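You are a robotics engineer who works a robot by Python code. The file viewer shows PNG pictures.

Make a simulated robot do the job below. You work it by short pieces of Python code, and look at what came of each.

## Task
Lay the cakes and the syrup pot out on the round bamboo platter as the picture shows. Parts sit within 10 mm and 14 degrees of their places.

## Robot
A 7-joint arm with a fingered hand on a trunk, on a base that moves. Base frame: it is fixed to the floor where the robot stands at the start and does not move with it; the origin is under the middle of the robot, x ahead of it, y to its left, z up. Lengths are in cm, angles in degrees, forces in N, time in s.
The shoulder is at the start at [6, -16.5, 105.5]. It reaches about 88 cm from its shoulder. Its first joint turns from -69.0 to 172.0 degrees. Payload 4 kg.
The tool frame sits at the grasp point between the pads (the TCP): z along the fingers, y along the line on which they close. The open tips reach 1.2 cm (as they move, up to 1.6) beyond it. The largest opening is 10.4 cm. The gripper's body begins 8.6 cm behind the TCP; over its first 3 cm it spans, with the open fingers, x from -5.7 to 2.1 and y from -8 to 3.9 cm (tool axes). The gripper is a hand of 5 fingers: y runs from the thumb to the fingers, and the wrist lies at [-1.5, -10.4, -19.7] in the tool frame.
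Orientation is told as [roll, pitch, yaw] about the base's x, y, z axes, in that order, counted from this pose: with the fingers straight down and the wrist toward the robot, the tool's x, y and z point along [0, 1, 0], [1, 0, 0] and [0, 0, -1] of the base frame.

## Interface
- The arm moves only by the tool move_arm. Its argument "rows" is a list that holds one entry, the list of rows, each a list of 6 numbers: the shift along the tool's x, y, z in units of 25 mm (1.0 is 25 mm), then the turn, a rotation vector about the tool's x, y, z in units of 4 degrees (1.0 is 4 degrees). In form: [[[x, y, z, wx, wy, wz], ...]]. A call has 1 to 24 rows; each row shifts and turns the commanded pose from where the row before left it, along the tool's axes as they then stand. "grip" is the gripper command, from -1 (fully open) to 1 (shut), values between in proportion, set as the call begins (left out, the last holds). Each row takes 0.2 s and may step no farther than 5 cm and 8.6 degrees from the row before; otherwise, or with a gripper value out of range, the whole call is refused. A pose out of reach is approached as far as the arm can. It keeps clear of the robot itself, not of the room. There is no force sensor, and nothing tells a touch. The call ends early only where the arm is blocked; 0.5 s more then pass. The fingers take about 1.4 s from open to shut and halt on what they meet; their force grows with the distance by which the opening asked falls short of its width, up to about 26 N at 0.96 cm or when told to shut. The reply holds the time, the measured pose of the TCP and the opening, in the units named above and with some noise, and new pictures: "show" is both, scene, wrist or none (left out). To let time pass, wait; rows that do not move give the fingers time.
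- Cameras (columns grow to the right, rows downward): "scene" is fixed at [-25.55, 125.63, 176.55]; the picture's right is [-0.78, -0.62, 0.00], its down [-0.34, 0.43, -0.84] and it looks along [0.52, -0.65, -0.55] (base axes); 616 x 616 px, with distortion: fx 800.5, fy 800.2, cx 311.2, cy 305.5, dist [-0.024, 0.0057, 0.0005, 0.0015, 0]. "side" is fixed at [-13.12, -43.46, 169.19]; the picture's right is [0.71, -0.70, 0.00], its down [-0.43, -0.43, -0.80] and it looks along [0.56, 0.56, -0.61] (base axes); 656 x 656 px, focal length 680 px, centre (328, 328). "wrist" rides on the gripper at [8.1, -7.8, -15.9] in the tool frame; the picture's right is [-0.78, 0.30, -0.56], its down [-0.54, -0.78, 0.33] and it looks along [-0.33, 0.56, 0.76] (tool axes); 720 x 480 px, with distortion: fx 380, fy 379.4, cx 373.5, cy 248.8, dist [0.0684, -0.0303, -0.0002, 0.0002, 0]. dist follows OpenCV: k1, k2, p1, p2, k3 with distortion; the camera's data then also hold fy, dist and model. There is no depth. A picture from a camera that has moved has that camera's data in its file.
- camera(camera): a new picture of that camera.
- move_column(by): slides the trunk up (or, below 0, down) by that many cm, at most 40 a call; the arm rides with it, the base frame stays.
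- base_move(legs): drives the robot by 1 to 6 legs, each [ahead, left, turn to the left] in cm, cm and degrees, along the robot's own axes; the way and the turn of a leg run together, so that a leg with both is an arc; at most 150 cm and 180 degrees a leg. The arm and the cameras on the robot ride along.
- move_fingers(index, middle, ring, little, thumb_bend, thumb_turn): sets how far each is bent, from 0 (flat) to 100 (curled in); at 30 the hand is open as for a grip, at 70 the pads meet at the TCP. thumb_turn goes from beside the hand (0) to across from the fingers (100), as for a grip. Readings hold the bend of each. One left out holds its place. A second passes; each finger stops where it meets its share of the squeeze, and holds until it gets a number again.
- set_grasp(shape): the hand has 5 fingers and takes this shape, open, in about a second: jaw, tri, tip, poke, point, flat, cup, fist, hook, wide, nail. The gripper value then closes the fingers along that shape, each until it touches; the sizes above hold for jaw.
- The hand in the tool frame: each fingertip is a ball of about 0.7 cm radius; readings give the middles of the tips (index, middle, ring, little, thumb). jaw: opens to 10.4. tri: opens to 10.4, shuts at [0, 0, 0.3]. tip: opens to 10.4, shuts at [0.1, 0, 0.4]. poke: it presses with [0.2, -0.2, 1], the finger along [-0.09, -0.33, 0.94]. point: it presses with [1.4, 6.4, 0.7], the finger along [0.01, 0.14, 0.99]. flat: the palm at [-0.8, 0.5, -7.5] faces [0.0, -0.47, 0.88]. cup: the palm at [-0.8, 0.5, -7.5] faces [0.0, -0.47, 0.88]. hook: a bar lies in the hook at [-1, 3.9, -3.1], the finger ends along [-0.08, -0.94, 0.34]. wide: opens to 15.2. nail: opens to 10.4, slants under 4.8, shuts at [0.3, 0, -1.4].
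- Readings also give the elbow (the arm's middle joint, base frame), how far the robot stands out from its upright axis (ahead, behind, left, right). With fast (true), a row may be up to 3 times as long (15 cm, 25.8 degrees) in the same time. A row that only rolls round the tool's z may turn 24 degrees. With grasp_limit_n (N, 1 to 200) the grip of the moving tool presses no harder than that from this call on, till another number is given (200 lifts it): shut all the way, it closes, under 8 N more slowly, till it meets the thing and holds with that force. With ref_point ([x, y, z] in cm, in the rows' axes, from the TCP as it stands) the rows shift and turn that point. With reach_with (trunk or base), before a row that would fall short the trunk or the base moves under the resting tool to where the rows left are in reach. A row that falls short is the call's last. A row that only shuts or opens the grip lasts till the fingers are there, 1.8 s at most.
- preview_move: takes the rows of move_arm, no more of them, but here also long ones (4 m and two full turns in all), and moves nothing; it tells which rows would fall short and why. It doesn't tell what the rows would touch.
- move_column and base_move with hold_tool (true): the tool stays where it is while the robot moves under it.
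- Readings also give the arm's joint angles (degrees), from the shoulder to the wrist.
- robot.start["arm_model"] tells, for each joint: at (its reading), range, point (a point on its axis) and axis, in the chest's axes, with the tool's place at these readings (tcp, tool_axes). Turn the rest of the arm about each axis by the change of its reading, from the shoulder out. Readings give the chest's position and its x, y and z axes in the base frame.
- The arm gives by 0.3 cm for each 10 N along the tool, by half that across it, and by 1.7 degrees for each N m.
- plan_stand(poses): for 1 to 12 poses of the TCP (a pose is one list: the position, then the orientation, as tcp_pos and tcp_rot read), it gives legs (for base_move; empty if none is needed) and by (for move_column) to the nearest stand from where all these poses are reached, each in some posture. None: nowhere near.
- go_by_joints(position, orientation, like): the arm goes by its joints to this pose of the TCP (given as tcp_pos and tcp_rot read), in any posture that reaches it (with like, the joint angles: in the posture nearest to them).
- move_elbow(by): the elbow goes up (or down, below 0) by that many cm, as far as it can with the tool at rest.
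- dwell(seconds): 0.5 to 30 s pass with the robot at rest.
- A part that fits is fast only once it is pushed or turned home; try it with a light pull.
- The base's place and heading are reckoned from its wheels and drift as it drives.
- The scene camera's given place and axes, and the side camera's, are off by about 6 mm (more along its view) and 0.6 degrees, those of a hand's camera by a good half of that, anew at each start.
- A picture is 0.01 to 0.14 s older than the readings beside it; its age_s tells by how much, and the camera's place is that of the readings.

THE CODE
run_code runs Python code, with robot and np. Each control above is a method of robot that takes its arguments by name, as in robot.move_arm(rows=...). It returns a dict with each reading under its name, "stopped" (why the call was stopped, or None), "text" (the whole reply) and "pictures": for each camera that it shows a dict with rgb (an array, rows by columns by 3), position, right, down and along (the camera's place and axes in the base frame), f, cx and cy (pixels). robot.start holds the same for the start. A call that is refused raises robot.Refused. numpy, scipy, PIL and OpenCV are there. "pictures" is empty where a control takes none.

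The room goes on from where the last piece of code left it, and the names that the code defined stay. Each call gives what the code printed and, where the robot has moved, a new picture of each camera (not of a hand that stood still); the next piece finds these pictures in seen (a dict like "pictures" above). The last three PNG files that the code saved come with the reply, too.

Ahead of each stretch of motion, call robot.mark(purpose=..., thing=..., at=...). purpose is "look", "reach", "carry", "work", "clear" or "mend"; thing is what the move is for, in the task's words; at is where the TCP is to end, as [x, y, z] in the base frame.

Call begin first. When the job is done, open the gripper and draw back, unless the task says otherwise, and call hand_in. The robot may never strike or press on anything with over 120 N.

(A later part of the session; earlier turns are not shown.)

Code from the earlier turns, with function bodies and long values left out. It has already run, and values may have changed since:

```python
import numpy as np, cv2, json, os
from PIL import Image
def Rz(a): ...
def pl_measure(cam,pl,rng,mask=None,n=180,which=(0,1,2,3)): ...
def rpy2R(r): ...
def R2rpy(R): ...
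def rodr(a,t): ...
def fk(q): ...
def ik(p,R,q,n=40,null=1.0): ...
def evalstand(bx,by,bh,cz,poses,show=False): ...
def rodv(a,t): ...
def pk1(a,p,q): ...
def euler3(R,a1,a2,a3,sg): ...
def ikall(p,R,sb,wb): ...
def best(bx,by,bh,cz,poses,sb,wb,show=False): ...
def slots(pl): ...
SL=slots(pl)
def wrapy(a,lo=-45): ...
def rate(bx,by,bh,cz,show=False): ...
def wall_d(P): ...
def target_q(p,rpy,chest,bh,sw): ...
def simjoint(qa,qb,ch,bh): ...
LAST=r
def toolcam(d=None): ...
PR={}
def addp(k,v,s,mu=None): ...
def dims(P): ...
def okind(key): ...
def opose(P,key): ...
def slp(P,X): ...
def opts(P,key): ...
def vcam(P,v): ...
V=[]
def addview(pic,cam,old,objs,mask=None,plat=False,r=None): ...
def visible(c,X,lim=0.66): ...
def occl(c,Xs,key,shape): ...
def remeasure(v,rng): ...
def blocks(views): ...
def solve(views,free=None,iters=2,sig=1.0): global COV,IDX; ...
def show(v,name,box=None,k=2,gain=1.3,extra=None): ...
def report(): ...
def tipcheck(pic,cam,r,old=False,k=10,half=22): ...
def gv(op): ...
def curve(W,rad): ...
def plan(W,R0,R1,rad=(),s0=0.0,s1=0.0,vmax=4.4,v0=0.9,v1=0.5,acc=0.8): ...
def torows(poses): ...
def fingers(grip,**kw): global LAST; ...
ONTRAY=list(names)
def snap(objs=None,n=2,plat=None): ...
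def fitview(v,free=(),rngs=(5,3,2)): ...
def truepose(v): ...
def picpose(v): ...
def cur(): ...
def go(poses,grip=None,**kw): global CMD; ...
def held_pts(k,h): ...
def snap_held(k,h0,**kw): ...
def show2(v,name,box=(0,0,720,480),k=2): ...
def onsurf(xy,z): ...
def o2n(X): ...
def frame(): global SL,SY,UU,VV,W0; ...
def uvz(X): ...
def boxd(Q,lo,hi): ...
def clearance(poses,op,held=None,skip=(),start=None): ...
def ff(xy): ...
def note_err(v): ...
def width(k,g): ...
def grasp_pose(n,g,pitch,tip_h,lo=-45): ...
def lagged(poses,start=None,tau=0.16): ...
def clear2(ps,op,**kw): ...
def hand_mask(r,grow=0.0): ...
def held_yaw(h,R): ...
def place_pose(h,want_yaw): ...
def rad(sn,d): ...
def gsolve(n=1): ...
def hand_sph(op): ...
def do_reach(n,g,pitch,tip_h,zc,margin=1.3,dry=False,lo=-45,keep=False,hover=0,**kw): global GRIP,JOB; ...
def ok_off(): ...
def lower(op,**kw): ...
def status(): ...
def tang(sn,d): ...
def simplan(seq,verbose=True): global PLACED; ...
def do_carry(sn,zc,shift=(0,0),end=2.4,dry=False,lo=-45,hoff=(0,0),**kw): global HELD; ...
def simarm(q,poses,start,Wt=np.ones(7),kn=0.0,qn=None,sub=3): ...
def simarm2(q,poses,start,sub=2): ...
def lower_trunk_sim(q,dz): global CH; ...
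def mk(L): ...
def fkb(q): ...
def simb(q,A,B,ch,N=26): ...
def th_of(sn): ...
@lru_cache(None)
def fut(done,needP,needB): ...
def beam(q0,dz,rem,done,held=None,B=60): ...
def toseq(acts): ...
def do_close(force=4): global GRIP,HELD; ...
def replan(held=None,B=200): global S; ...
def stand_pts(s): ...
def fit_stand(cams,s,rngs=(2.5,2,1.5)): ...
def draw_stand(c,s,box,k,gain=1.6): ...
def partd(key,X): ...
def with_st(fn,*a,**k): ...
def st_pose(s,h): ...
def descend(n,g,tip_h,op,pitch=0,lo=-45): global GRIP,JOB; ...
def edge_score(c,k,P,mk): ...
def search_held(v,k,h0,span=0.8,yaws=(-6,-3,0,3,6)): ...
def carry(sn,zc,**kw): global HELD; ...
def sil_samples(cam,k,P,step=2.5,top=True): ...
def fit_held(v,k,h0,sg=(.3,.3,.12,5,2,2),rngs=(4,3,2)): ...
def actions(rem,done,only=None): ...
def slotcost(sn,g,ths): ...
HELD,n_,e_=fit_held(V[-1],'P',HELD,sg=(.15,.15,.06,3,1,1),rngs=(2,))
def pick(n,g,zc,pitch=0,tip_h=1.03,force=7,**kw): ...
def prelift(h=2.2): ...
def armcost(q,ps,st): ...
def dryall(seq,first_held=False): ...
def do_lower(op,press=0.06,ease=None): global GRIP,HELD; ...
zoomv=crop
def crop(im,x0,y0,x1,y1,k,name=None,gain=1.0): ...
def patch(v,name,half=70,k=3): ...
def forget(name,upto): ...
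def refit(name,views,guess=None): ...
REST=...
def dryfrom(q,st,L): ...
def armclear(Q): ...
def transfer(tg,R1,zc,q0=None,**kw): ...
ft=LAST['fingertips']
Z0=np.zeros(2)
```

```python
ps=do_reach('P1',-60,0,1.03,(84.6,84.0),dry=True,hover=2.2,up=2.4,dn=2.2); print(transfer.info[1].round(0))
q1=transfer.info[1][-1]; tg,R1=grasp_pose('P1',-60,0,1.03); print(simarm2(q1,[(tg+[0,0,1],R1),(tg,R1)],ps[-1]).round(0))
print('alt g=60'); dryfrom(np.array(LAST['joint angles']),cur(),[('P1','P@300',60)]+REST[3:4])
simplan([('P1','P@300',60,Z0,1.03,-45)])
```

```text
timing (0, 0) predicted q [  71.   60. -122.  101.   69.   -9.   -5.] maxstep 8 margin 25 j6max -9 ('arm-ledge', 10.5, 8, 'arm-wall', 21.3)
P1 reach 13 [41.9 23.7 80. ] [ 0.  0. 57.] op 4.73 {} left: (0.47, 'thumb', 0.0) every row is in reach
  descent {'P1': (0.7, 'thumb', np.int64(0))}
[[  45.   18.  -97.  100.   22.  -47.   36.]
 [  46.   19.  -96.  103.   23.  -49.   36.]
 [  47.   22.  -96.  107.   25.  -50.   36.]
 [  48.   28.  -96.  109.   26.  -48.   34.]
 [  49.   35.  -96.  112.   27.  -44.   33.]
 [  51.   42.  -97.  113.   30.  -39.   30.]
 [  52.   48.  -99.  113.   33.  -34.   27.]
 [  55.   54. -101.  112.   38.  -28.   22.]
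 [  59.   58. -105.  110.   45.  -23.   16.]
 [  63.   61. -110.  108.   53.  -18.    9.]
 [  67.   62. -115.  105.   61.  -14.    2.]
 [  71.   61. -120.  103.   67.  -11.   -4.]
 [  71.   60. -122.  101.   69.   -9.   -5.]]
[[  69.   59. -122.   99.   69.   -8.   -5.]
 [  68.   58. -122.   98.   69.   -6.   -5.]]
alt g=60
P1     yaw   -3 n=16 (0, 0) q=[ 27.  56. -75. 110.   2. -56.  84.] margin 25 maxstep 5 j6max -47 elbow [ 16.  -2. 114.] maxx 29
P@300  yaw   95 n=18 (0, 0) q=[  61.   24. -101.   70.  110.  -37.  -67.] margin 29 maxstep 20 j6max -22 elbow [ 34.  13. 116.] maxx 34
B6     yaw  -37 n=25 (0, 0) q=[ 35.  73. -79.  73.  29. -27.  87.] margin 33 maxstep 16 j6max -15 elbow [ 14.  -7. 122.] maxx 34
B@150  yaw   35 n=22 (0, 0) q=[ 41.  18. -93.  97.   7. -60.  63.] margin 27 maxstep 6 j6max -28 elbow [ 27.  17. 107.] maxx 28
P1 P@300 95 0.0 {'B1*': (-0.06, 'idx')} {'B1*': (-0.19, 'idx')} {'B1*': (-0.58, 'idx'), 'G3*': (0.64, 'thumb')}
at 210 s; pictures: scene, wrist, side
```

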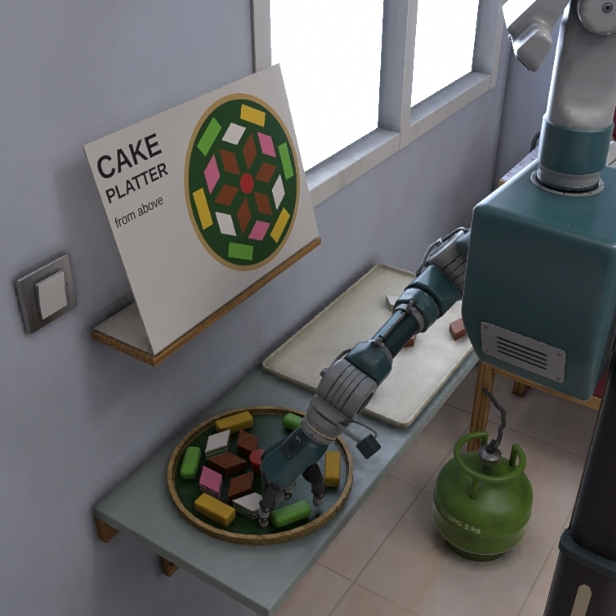

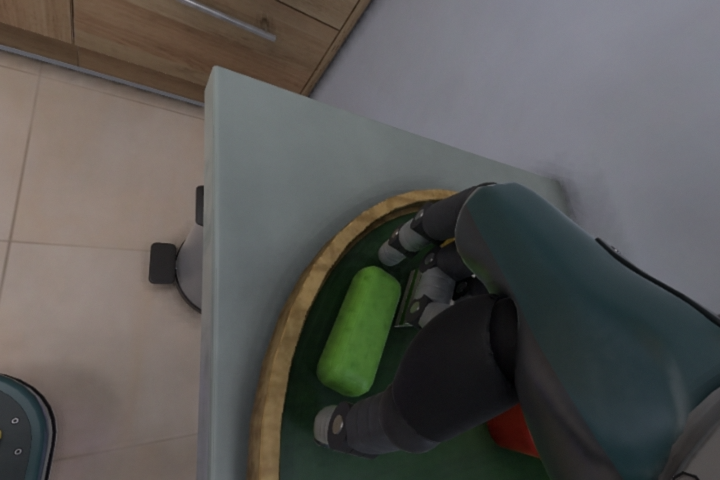

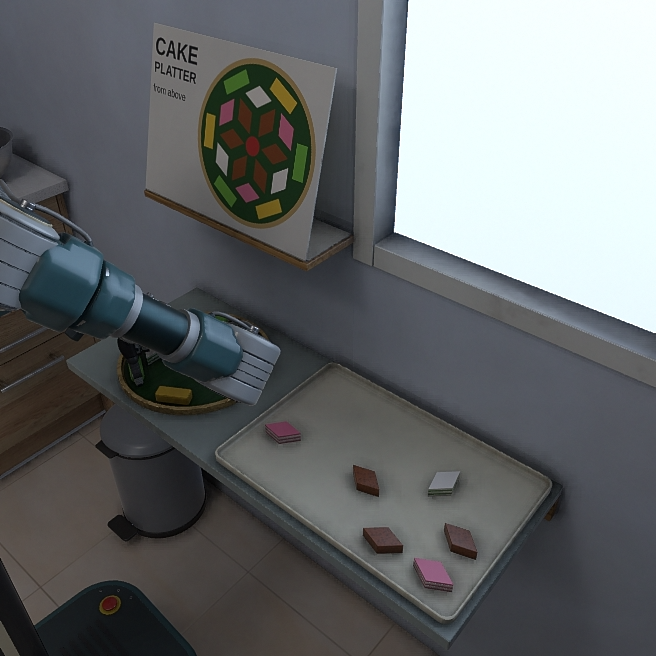

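```python
pick('P1',-60,(84.6,84.0),hover=2.2,up=2.4,dn=2.2,force=6)
ps=do_carry('P@300',(84.3,84.3),dry=True,acc=0.8); print(transfer.info[1][::2].round(0))
```

```text
timing (0, 0) predicted q [  71.   60. -122.  101.   69.   -9.   -5.] maxstep 8 margin 25 j6max -9 ('arm-ledge', 10.5, 8, 'arm-wall', 21.3)
P1 reach 13 [41.9 23.7 80. ] [ 0.  0. 57.] op 4.73 {} left: (0.47, 'thumb', 0.0) every row is in reach
  descent {'P1': (0.7, 'thumb', np.int64(0))}
t=213.9 n=13 tcp=[41.68, 23.58, 82.1] [0.2, -0.2, 56.8] err=[-0.26 -0.1  -0.05] [0.3 0.1 0.1] open=8.2 q=[71.4, 60.5, -123.1, 102.0, 65.9, -8.4, -1.8] elb=[23.26, -3.45, 125.33] 
fit (229, 0.3)
t=215.2 n=4 tcp=[41.99, 23.83, 79.9] [0.2, -0.1, 56.9] err=[-0.25  0.01 -0.01] [0.2 0.1 0.1] open=4.69 q=[68.2, 57.6, -122.3, 97.7, 65.6, -6.3, -1.8] elb=[24.4, -2.08, 123.72] 
fit (178, 0.27)
part off pinch (tool) [ 0.06 -0.23 -0.08] err [-0.21  0.05 -0.02]
t=216.8 tcp=[41.98, 23.83, 79.9] [0.2, -0.1, 56.9] open=3.03 tips=[0.05, 2.02, 0.42] [-0.08, -2.5, 0.25] 
exp  [ 0.05 -0.1   1.33 59.87  0.24 -0.13]
held [ 0.02 -0.11  1.31 59.79  0.07 -0.23] 79 0.1
   timing (0.6, 0) predicted q [ 38.  15. -77.  88.   4. -90.  97.] maxstep 11 margin 22 j6max -6 ('arm-ledge', 4.3, 6, 'arm-wall', 16.3)
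P@300 carry 19 [48.8 45.1 80. ] [  0.   0. -25.] {} every row is in reach 
  descent {'Y1*': (0.49, 'idx', np.int64(0))}
[[  71.   58. -125.   98.   68.   -6.   -3.]
 [  73.   60. -122.  103.   66.  -11.   -0.]
 [  67.   54. -111.  103.   55.  -19.   12.]
 [  62.   45. -103.  100.   46.  -27.   24.]
 [  53.   43.  -92.  102.   29.  -40.   44.]
 [  47.   39.  -87.  103.   19.  -52.   59.]
 [  44.   33.  -83.  103.   13.  -65.   72.]
 [  41.   27.  -80.  100.    9.  -76.   82.]
 [  40.   20.  -78.   94.    6.  -87.   92.]
 [  38.   15.  -77.   88.    4.  -90.   97.]]
at 217 s; pictures: scene, wrist, side, b.png
```

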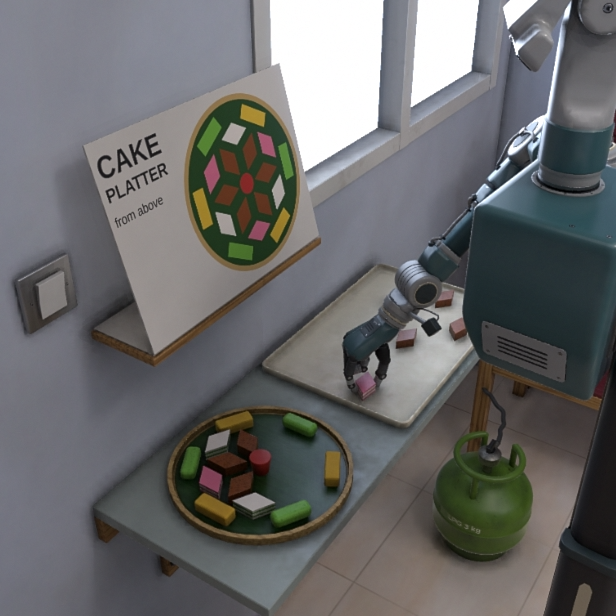

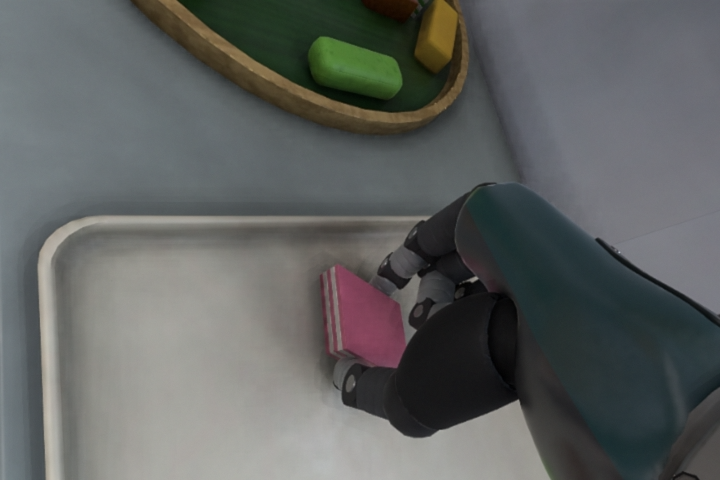

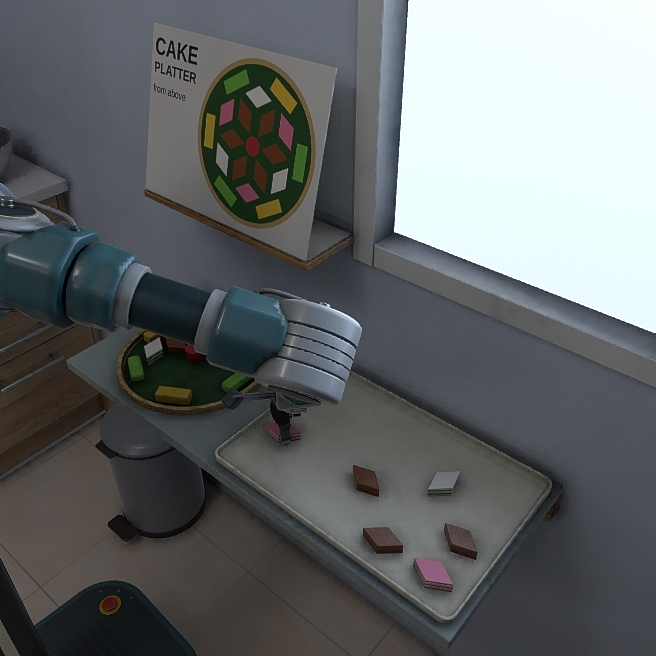

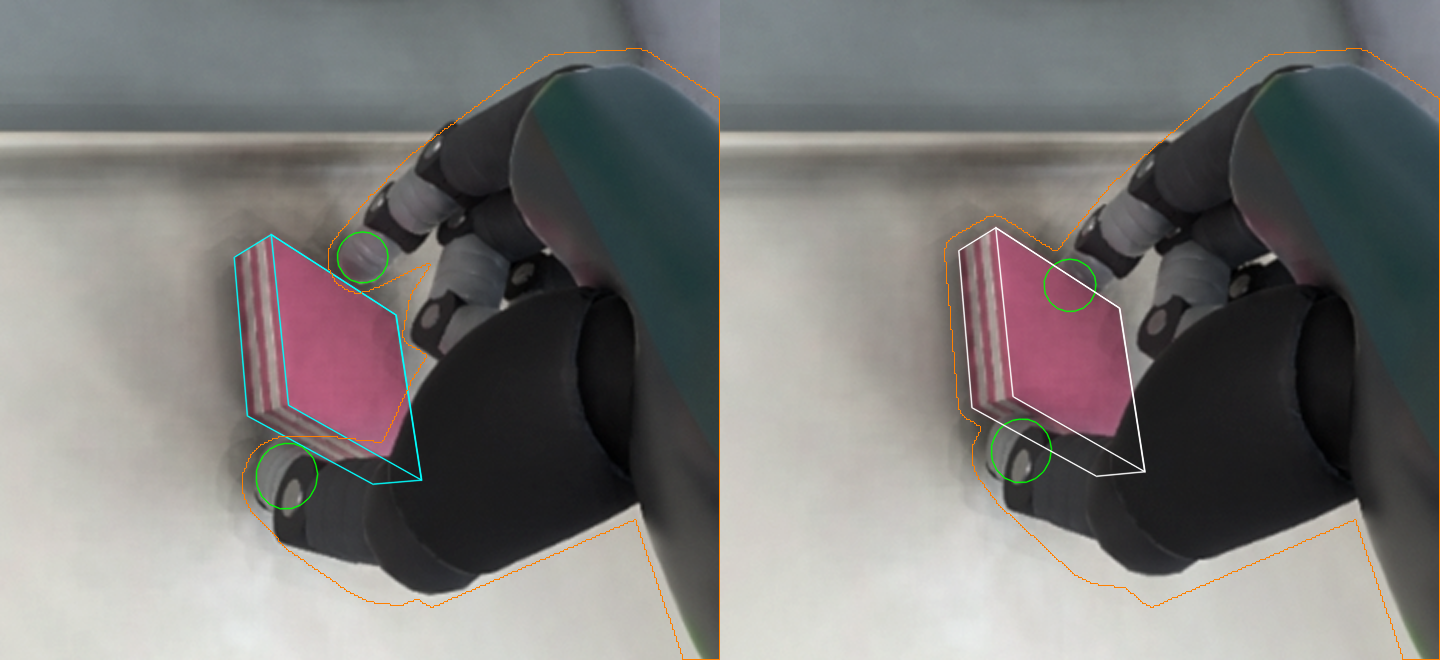

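```python
carry('P@300',(84.3,84.5),end=2.6)
tg,R1=place_pose(HELD,JOB['pyaw']); print({op_:clearance([(tg,R1)],op_,start=(tg+[0,0,2.5],R1)) for op_ in (3.2,4.0,4.73)})
```

```text
timing (0.6, 0) predicted q [ 39.  15. -77.  88.   4. -90.  97.] maxstep 11 margin 22 j6max -6 ('arm-ledge', 4.3, 6, 'arm-wall', 16.3)
P@300 carry 19 [48.8 45.1 80. ] [  0.   0. -25.] {} every row is in reach 
  descent {'Y1*': (0.49, 'idx', np.int64(0))}
t=221.9 n=19 tcp=[49.02, 45.17, 82.44] [-0.2, -0.1, -24.8] err=[ 0.08  0.03 -0.16] [-0.2 -0.   0.3] open=2.99 q=[38.3, 15.0, -76.6, 88.6, 3.6, -90.2, 96.9] elb=[27.03, 18.61, 106.12] 
held [ 0.04 -0.13  1.26 59.71  0.29 -0.44] 68 0.07
fit (526, 0.22)
err [-0.05  0.02 -0.1 ] slip [ 0.02 -0.02 -0.06 -0.07  0.22 -0.21]
{3.2: {'Y1*': (0.49, 'idx', np.int64(0))}, 4.0: {'Y1*': (0.48, 'idx', np.int64(0))}, 4.73: {'Y1*': (0.48, 'idx', np.int64(0))}}
at 222 s; pictures: scene, wrist, side, a.png
```

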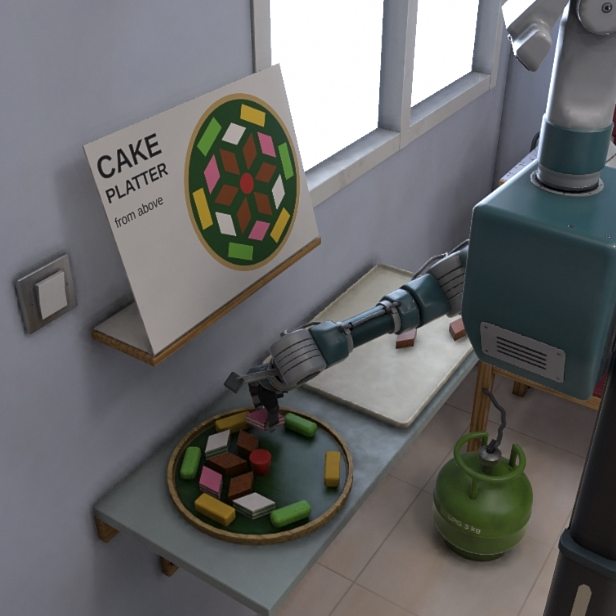

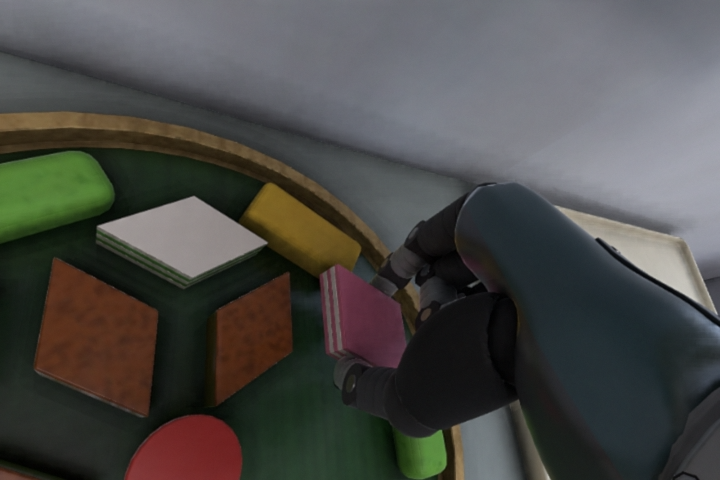

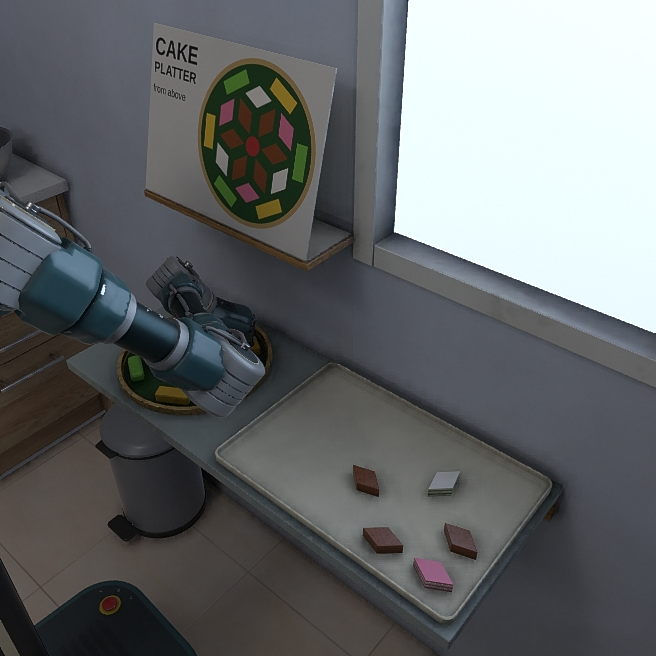

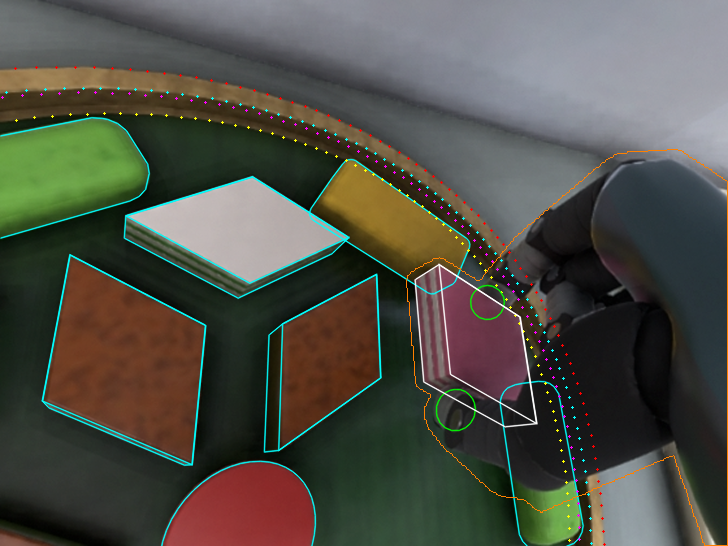

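```python
lower(4.73); gsolve()
ps=do_reach('B6',60,0,1.03,(84.4,84.0),dry=True,up=2.4,dn=2.2); print(transfer.info[1][::3].round(0))
```

```text
lower [-0.09 -0.12 -2.58] turn -0.2 {'Y1*': (0.46, 'idx', np.int64(0))}
t=223.2 n=5 tcp=[48.73, 45.09, 79.92] [-0.1, -0.1, -25.4] err=[-0.12  0.07 -0.1 ] [-0.1 -0.  -0. ] open=3.04 q=[36.7, 14.0, -77.0, 84.6, 2.0, -87.0, 98.1] elb=[26.08, 19.22, 105.55] 
t=224.8 tcp=[48.73, 45.09, 79.95] [-0.1, -0.1, -25.4] open=4.7 tips=[0.01, 3.12, 0.46] [-0.13, -3.18, 0.33] 
fit (649, 0.16)
P1 placed: off slot [-0.06  0.01] deg -0.2
   timing (0, 0) predicted q [ 27.  72. -68.  73.  30. -28.  82.] maxstep 7 margin 23 j6max -28 ('arm-ledge', 5.5, 2, 'arm-wall', 17.3)
B6 reach 20 [ 45.8 -13.   79.9] [  0.   0. -37.] op 4.73 {'B6': (0.67, 'thumb', 19.0), 'Y1*': (0.52, 'idx', 0.0)} left: (0.54, 'thumb', 0.0) every row is in reach
[[ 37.  14. -77.  86.   3. -88.  97.]
 [ 38.  23. -74.  97.   5. -92.  96.]
 [ 34.  42. -70. 106.   9. -83.  95.]
 [ 31.  59. -67. 106.  14. -69.  95.]
 [ 28.  72. -66.  98.  21. -51.  92.]
 [ 28.  76. -67.  83.  30. -35.  84.]
 [ 27.  72. -68.  74.  31. -29.  82.]]
at 225 s; pictures: scene, wrist, side, a.png
```

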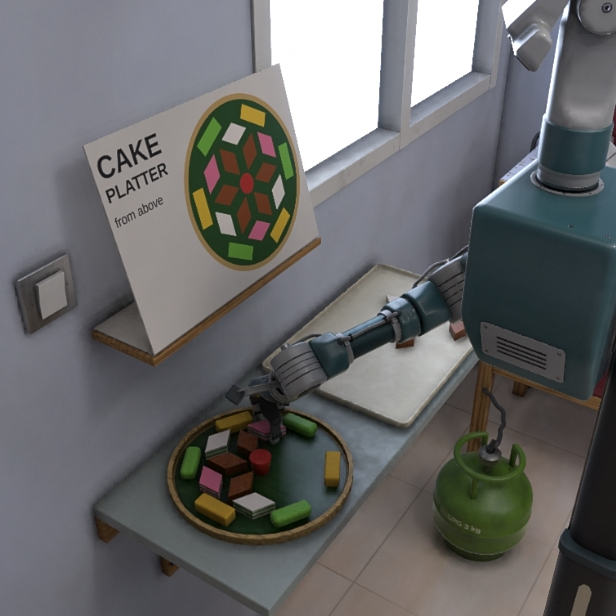

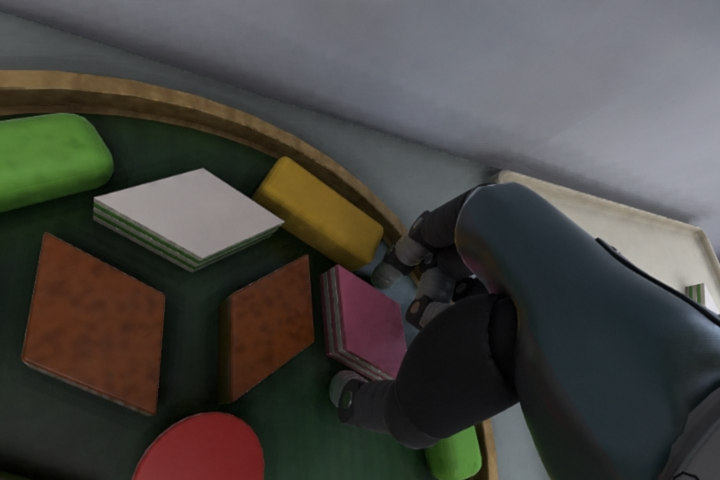

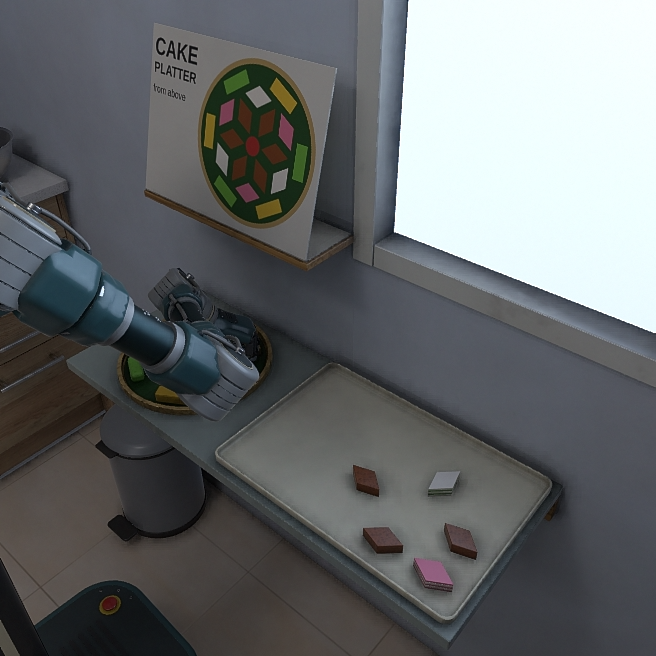

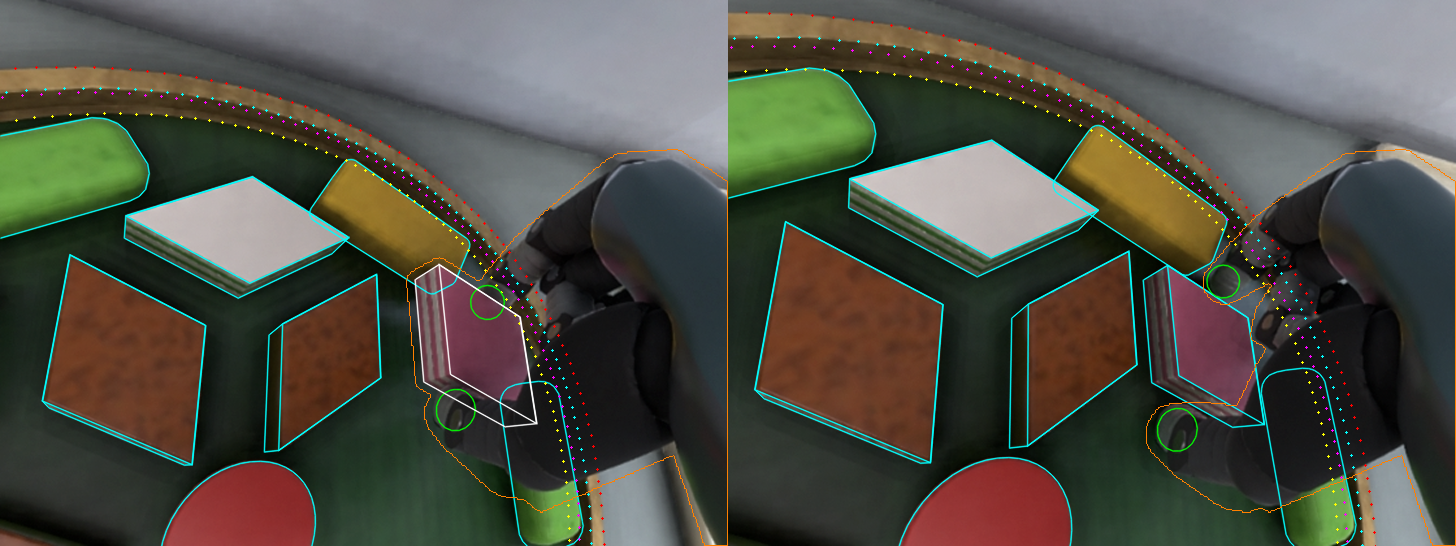

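```python
pick('B6',60,(84.4,84.0),up=2.4,dn=2.2,force=6,tip_h=1.05)
ps=do_carry('B@150',(83.9,84.9),shift=tang('B@150',0.15),end=3.3,hoff=rad('B@150',0.25),dry=True,acc=0.8,vmax=4.8); print(transfer.info[1][::3].round(0))
```

```text
timing (0, 0) predicted q [ 27.  72. -68.  73.  30. -28.  82.] maxstep 7 margin 23 j6max -28 ('arm-ledge', 5.5, 2, 'arm-wall', 17.3)
B6 reach 20 [ 45.8 -13.   80. ] [  0.   0. -37.] op 4.73 {'B6': (0.67, 'thumb', 19.0), 'Y1*': (0.52, 'idx', 0.0)} left: (0.54, 'thumb', 0.0) every row is in reach
t=229.2 n=20 tcp=[45.98, -12.95, 80.01] [0.1, 0.1, -37.0] err=[0.14 0.04 0.  ] [0.1 0.  0.3] open=4.71 q=[25.8, 72.0, -66.0, 74.2, 29.9, -28.9, 81.7] elb=[12.45, -6.32, 121.29] 
fit (197, 0.13)
part off pinch (tool) [-0.06 -0.01  0.01] err [ 0.02  0.03 -0.04]
t=230.7 tcp=[45.99, -12.93, 80.01] [0.0, 0.2, -36.9] open=2.83 tips=[-0.03, 2.01, 0.32] [-0.11, -2.41, 0.26] 
exp  [ -0.07  -0.1    1.44 119.28  -0.18  -0.1 ]
held [ -0.02  -0.13   1.45 118.56  -0.18  -0.07] 33 0.28
   timing (0, 0) predicted q [ 36.  19. -84. 103.   9. -64.  54.] maxstep 6 margin 26 j6max -29 ('arm-ledge', 12.7, 18, 'arm-wall', 23.9)
B@150 carry 21 [38.5 54.9 80.2] [ 0.  0. 36.] {'Pot*': (0.63, 'held', 22.5)} every row is in reach 
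  descent {'Pot*': (0.62, 'held', np.int64(0)), 'B2*': (0.45, 'idx', np.int64(0))}
[[ 26.  73. -66.  75.  31. -29.  81.]
 [ 26.  77. -65.  88.  27. -35.  85.]
 [ 24.  75. -66. 105.  15. -45.  89.]
 [ 26.  66. -69. 115.   9. -53.  79.]
 [ 30.  51. -75. 118.   8. -59.  66.]
 [ 35.  34. -80. 113.   9. -64.  57.]
 [ 37.  22. -83. 106.  10. -66.  54.]]
at 231 s; pictures: scene, wrist, side, b.png
```

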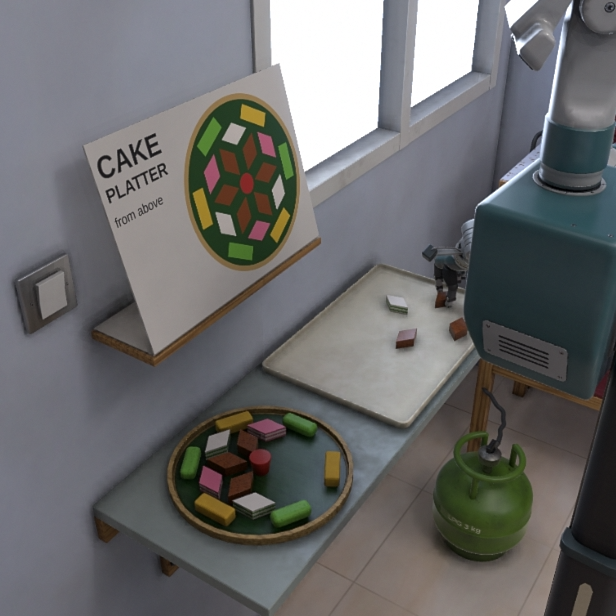

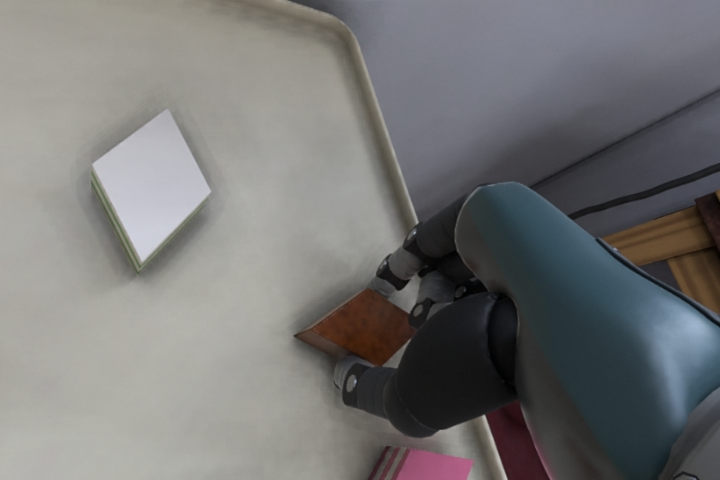

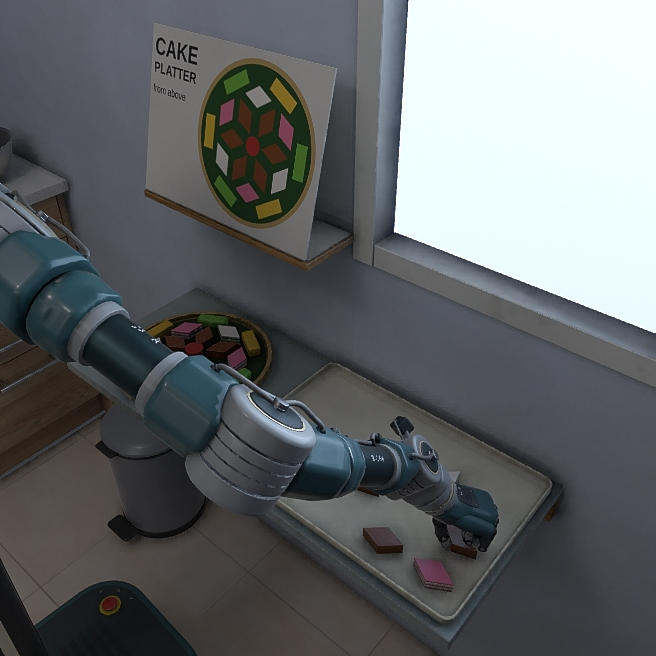

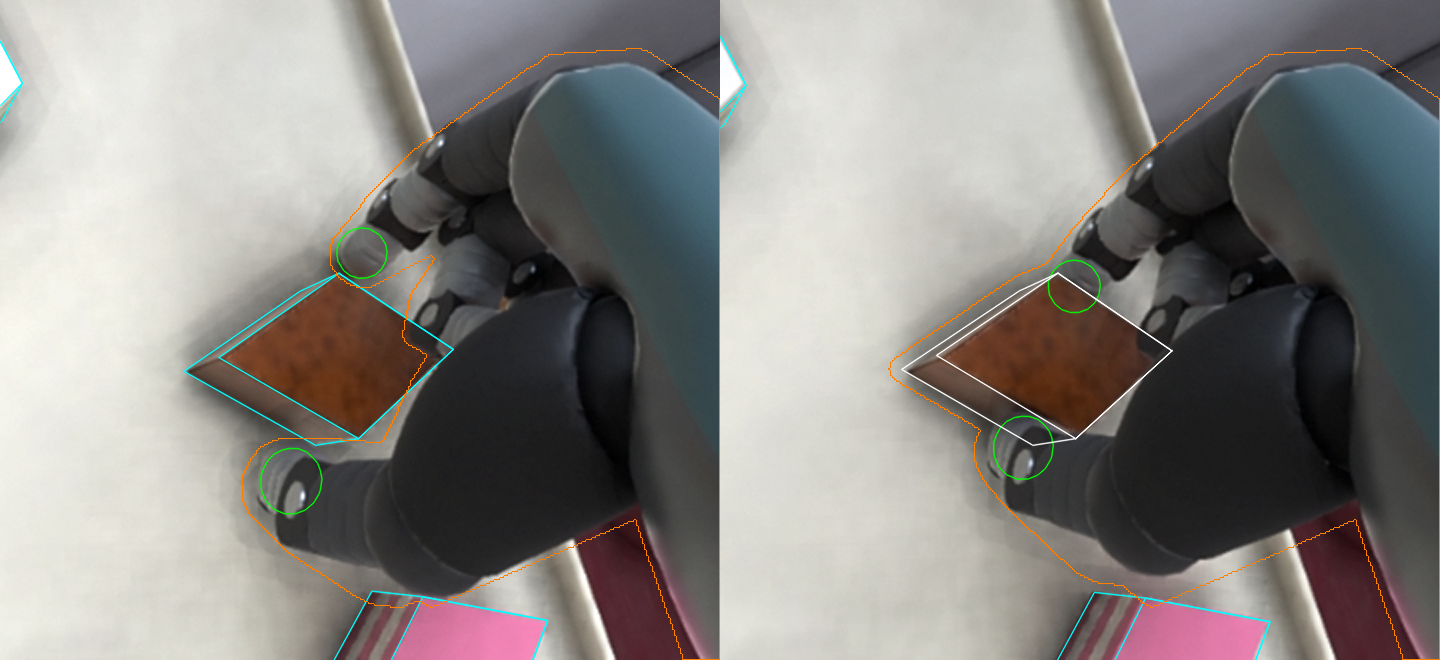

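```python
carry('B@150',(83.9,85.0),shift=tang('B@150',0.2),end=3.3,hoff=rad('B@150',0.25),vmax=4.8)
```

```text
timing (0, 0) predicted q [ 36.  19. -84. 103.   9. -64.  54.] maxstep 6 margin 26 j6max -29 ('arm-ledge', 12.7, 18, 'arm-wall', 23.9)
B@150 carry 21 [38.4 54.9 80.2] [ 0.  0. 36.] {'Pot*': (0.63, 'held', 22.5)} every row is in reach 
  descent {'Pot*': (0.63, 'held', np.int64(0)), 'B2*': (0.48, 'idx', np.int64(0))}
t=235.4 n=21 tcp=[38.22, 55.16, 83.59] [-0.1, 0.1, 36.3] err=[-0.12  0.02  0.09] [-0.1  0.   0.2] open=2.72 q=[37.3, 19.4, -84.9, 103.0, 9.4, -64.4, 54.7] elb=[25.8, 16.06, 106.02] 
held [ -0.09  -0.06   1.47 119.    -0.01  -0.29] 66 0.1
fit (418, 0.16)
err [-0.08 -0.15  0.1 ] slip [-0.07  0.07  0.02  0.44  0.17 -0.21]
at 235 s; pictures: scene, wrist, side, a.png
```

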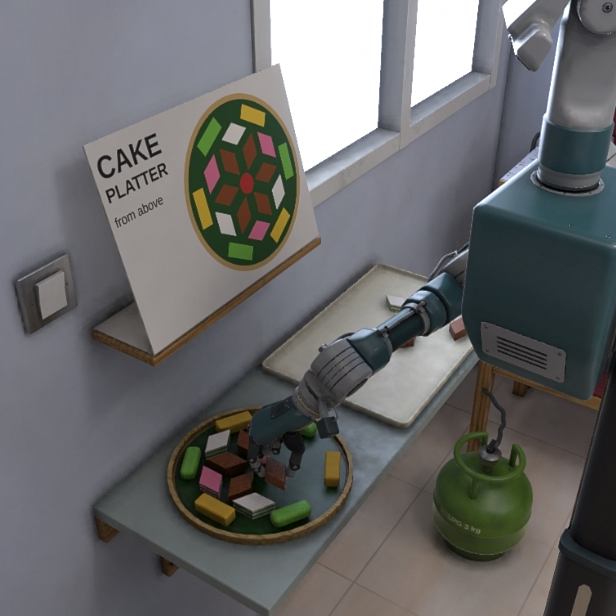

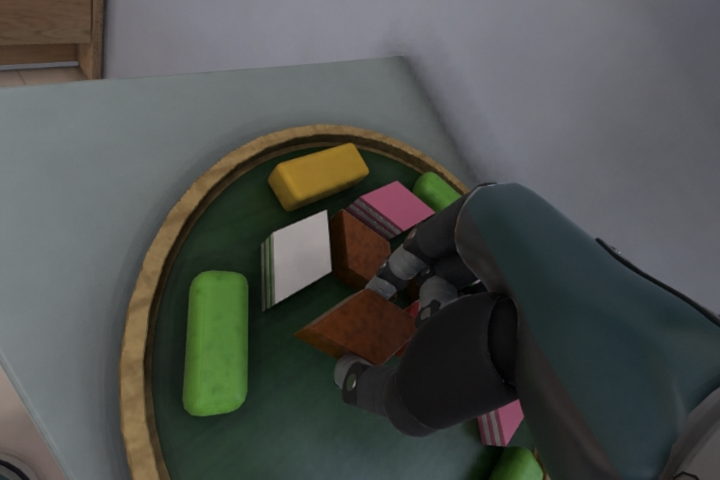

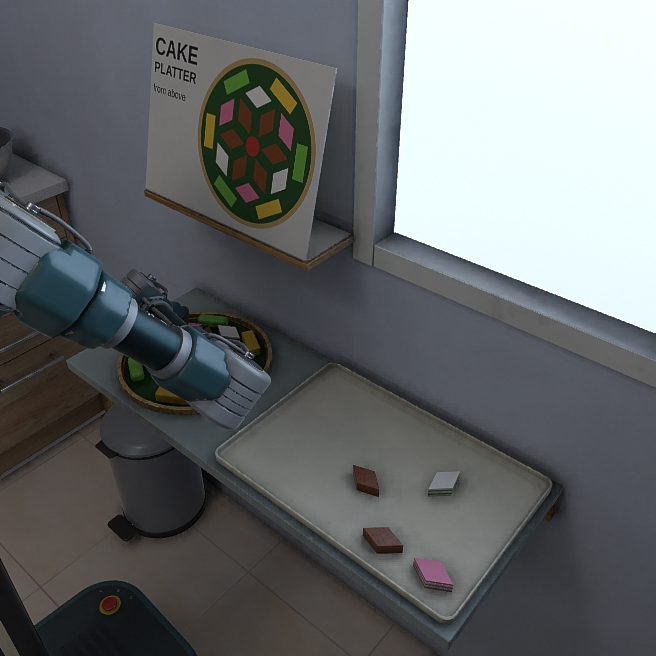

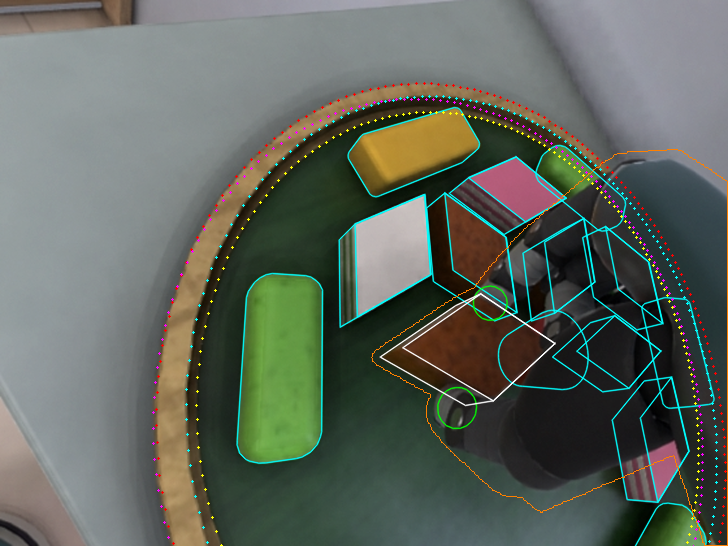

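```python
lower(3.65,press=0.03); gsolve()
Image.fromarray(show2(V[-1],None,(220,150,500,440),3)).save('c.png')
ps=do_reach('B4',-60,0,1.05,(85.0,84.0),dry=True,hover=2.2,up=2.6,dn=2.2); print(transfer.info[1][::3].round(0))
```

```text
lower [ 0.08 -0.07 -3.43] turn -0.7 {'B2*': (0.43, 'idx', np.int64(0))}
t=236.7 n=5 tcp=[38.41, 55.0, 80.3] [0.1, 0.0, 35.8] err=[-0.01 -0.07  0.22] [0.1 0.1 0.4] open=2.72 q=[35.6, 18.4, -86.3, 97.7, 6.6, -59.9, 56.3] elb=[25.23, 16.75, 105.3] 
t=238.1 tcp=[38.36, 55.18, 80.4] [0.2, -0.1, 35.8] open=3.56 tips=[-0.02, 2.6, 0.35] [-0.04, -2.64, 0.31] 
fit (442, 0.15)
B6 placed: off slot [-0.06 -0.2 ] deg 0.9
   timing (0, 0) predicted q [  55.   75. -104.   91.   66.   -7.   12.] maxstep 10 margin 28 j6max -7 ('arm-ledge', 12.5, 7, 'arm-wall', 24.6)
B4 reach 17 [44.3  5.4 80. ] [ 0.  0. 23.] op 4.73 {'B2*': (0.21, 'idx', 0.0)} left: (0.04, 'thumb', 0.0) every row is in reach
  descent {'B4': (0.7, 'thumb', np.int64(0))}
[[  36.   19.  -86.   99.    7.  -61.   56.]
 [  38.   26.  -84.  109.   11.  -64.   55.]
 [  38.   47.  -82.  115.   15.  -53.   54.]
 [  38.   64.  -81.  113.   21.  -36.   51.]
 [  43.   75.  -87.  103.   37.  -18.   38.]
 [  55.   76. -102.   93.   64.   -8.   14.]]
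at 238 s; pictures: scene, wrist, side, a.png, c.png
```

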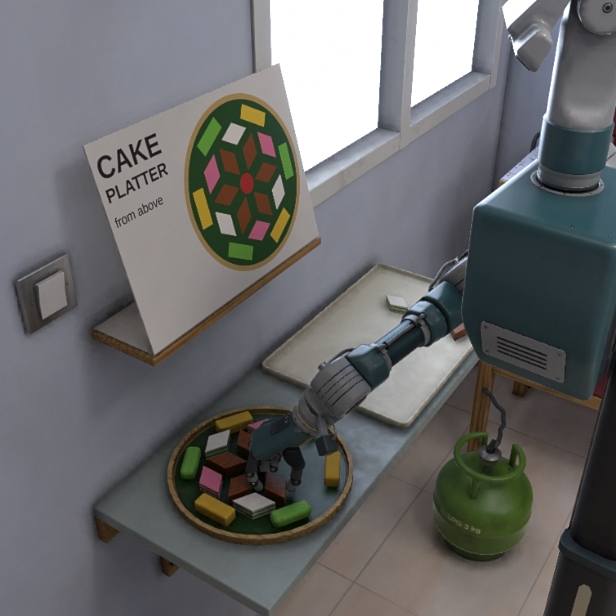

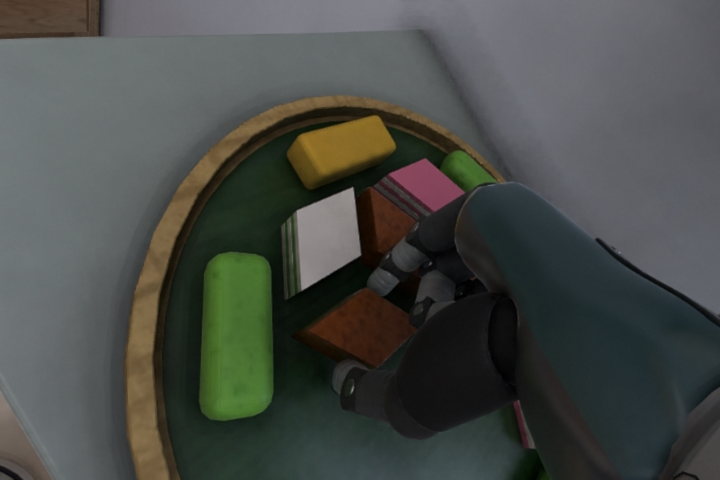

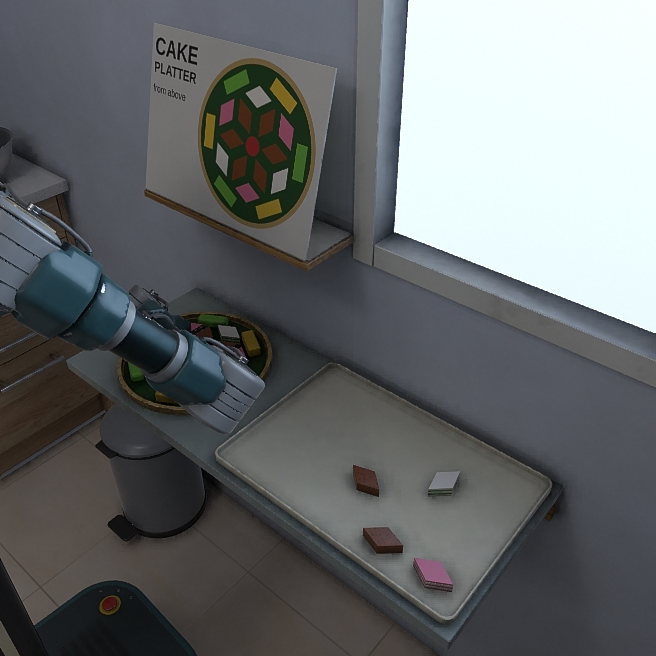

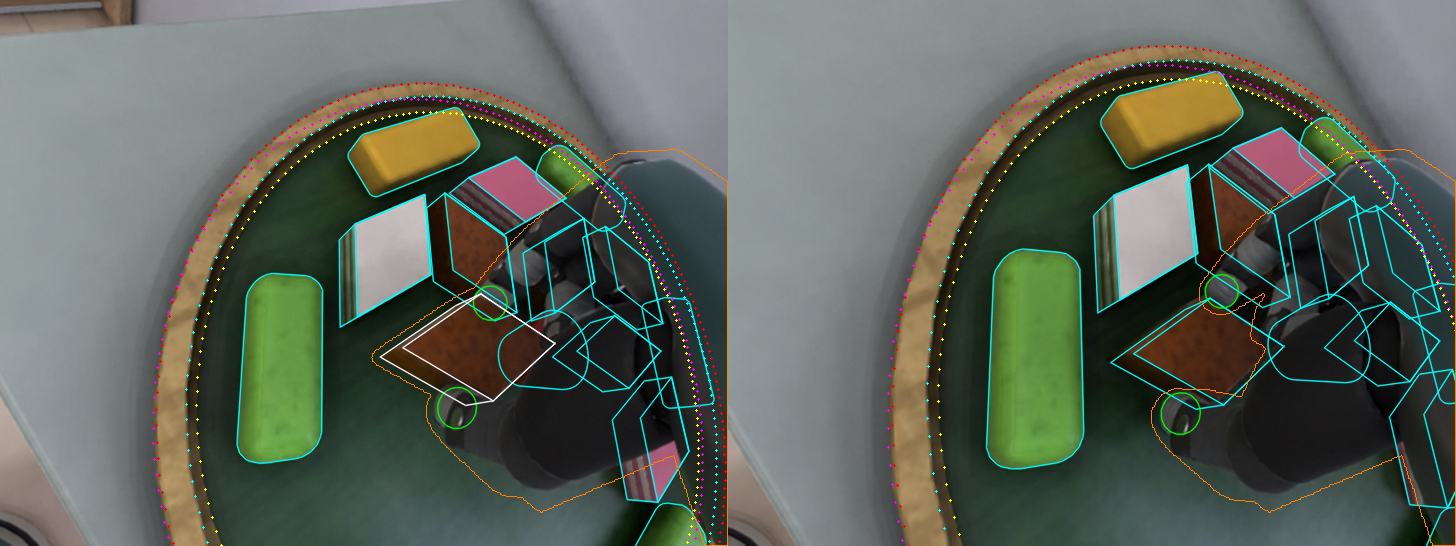

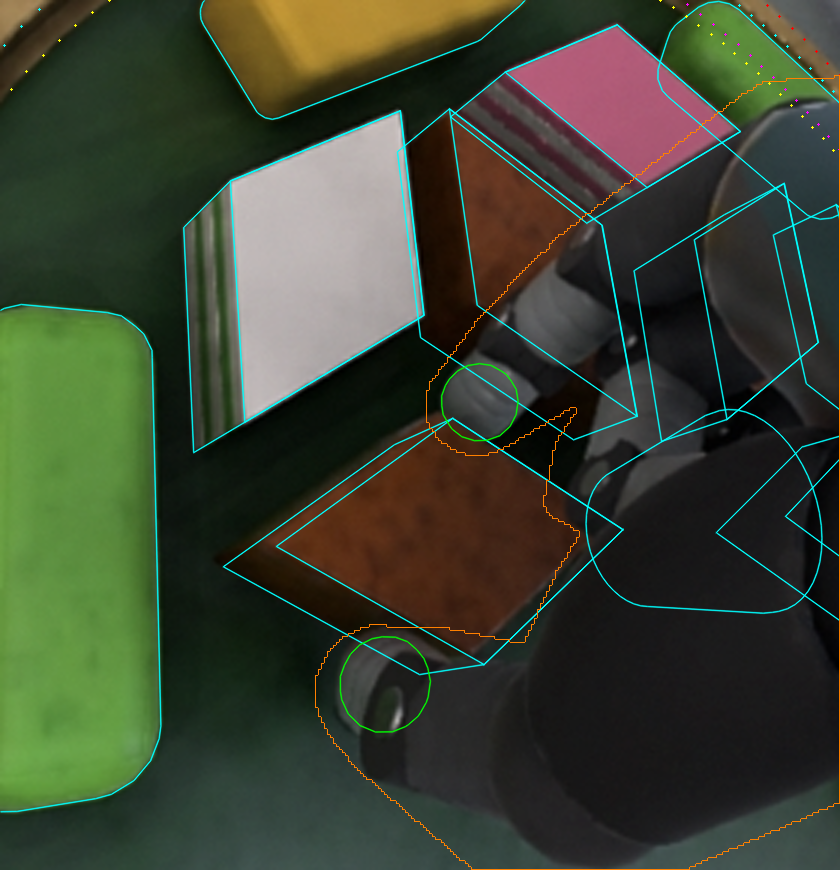

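```python
refit('B6*',V[-1:],PR['oB6*']+[-0.15,0.18,0]); print((PR['oB6*'][:2]-SL['B@150'][:2]).round(2)); Image.fromarray(show2(V[-1],None,(220,150,500,440),2)).save('c.png')
pick('B4',-60,(85.0,84.0),hover=2.2,up=2.6,dn=2.2,force=6,tip_h=1.05,v0=0.8)
ps=do_carry('B@270',(83.9,85.0),end=3.3,hoff=rad('B@270',0.25),dry=True,acc=0.8,vmax=4.8); print(transfer.info[1][::2].round(0))
```

```text
[-0.19 -0.01]
   timing (0, 0) predicted q [  55.   75. -104.   91.   66.   -7.   12.] maxstep 10 margin 28 j6max -7 ('arm-ledge', 12.5, 7, 'arm-wall', 24.6)
B4 reach 17 [44.3  5.4 80. ] [ 0.  0. 23.] op 4.73 {'B2*': (0.2, 'idx', 0.0)} left: (0.05, 'thumb', 0.0) every row is in reach
  descent {'B4': (0.7, 'thumb', np.int64(0))}
t=242.6 n=17 tcp=[44.58, 5.34, 82.32] [0.3, -0.1, 22.8] err=[ 0.19 -0.11  0.12] [0.3 0.  0.1] open=3.46 q=[57.9, 75.5, -106.3, 91.9, 66.5, -6.4, 11.7] elb=[14.94, -7.03, 125.67] 
fit (57, 0.14)
t=244.0 n=4 tcp=[44.5, 5.76, 79.8] [0.3, 0.0, 22.8] err=[ 0.29  0.12 -0.12] [0.3 0.1 0.3] open=4.46 q=[50.8, 73.0, -100.9, 88.8, 60.8, -5.2, 16.2] elb=[15.37, -6.22, 124.05] 
fit (48, 0.14)
part off pinch (tool) [-0.2  -0.16 -0.05] err [ 0.3   0.04 -0.  ]
t=245.3 tcp=[44.48, 5.73, 79.79] [0.3, 0.0, 22.8] open=2.83 tips=[-0.06, 1.89, 0.4] [0.0, -2.45, 0.32] 
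exp  [-0.2  -0.1   1.38 59.75  0.2  -0.26]
held [-0.25 -0.16  1.39 59.99  0.24 -0.18] 59 0.19
   timing (0, 0) predicted q [ 42.  30. -83. 102.  18. -55.  51.] maxstep 11 margin 33 j6max -6 ('arm-ledge', 8.1, 12, 'arm-wall', 20.3)
B@270 carry 15 [44.  47.2 80.1] [ 0.  0. 35.] {'Pot*': (0.64, 'held', 14.0)} every row is in reach 
  descent {'Pot*': (0.66, 'held', np.int64(0)), 'B1*': (0.42, 'idx', np.int64(0))}
[[  51.   74. -101.   90.   61.   -6.   16.]
 [  50.   77.  -96.   96.   55.  -11.   22.]
 [  42.   73.  -85.  104.   36.  -21.   39.]
 [  40.   64.  -82.  109.   26.  -33.   46.]
 [  41.   52.  -82.  111.   22.  -44.   48.]
 [  42.   41.  -82.  109.   20.  -51.   49.]
 [  42.   34.  -83.  105.   19.  -55.   50.]
 [  42.   30.  -83.  102.   18.  -55.   51.]]
at 245 s; pictures: scene, wrist, side, c.png, b.png
```

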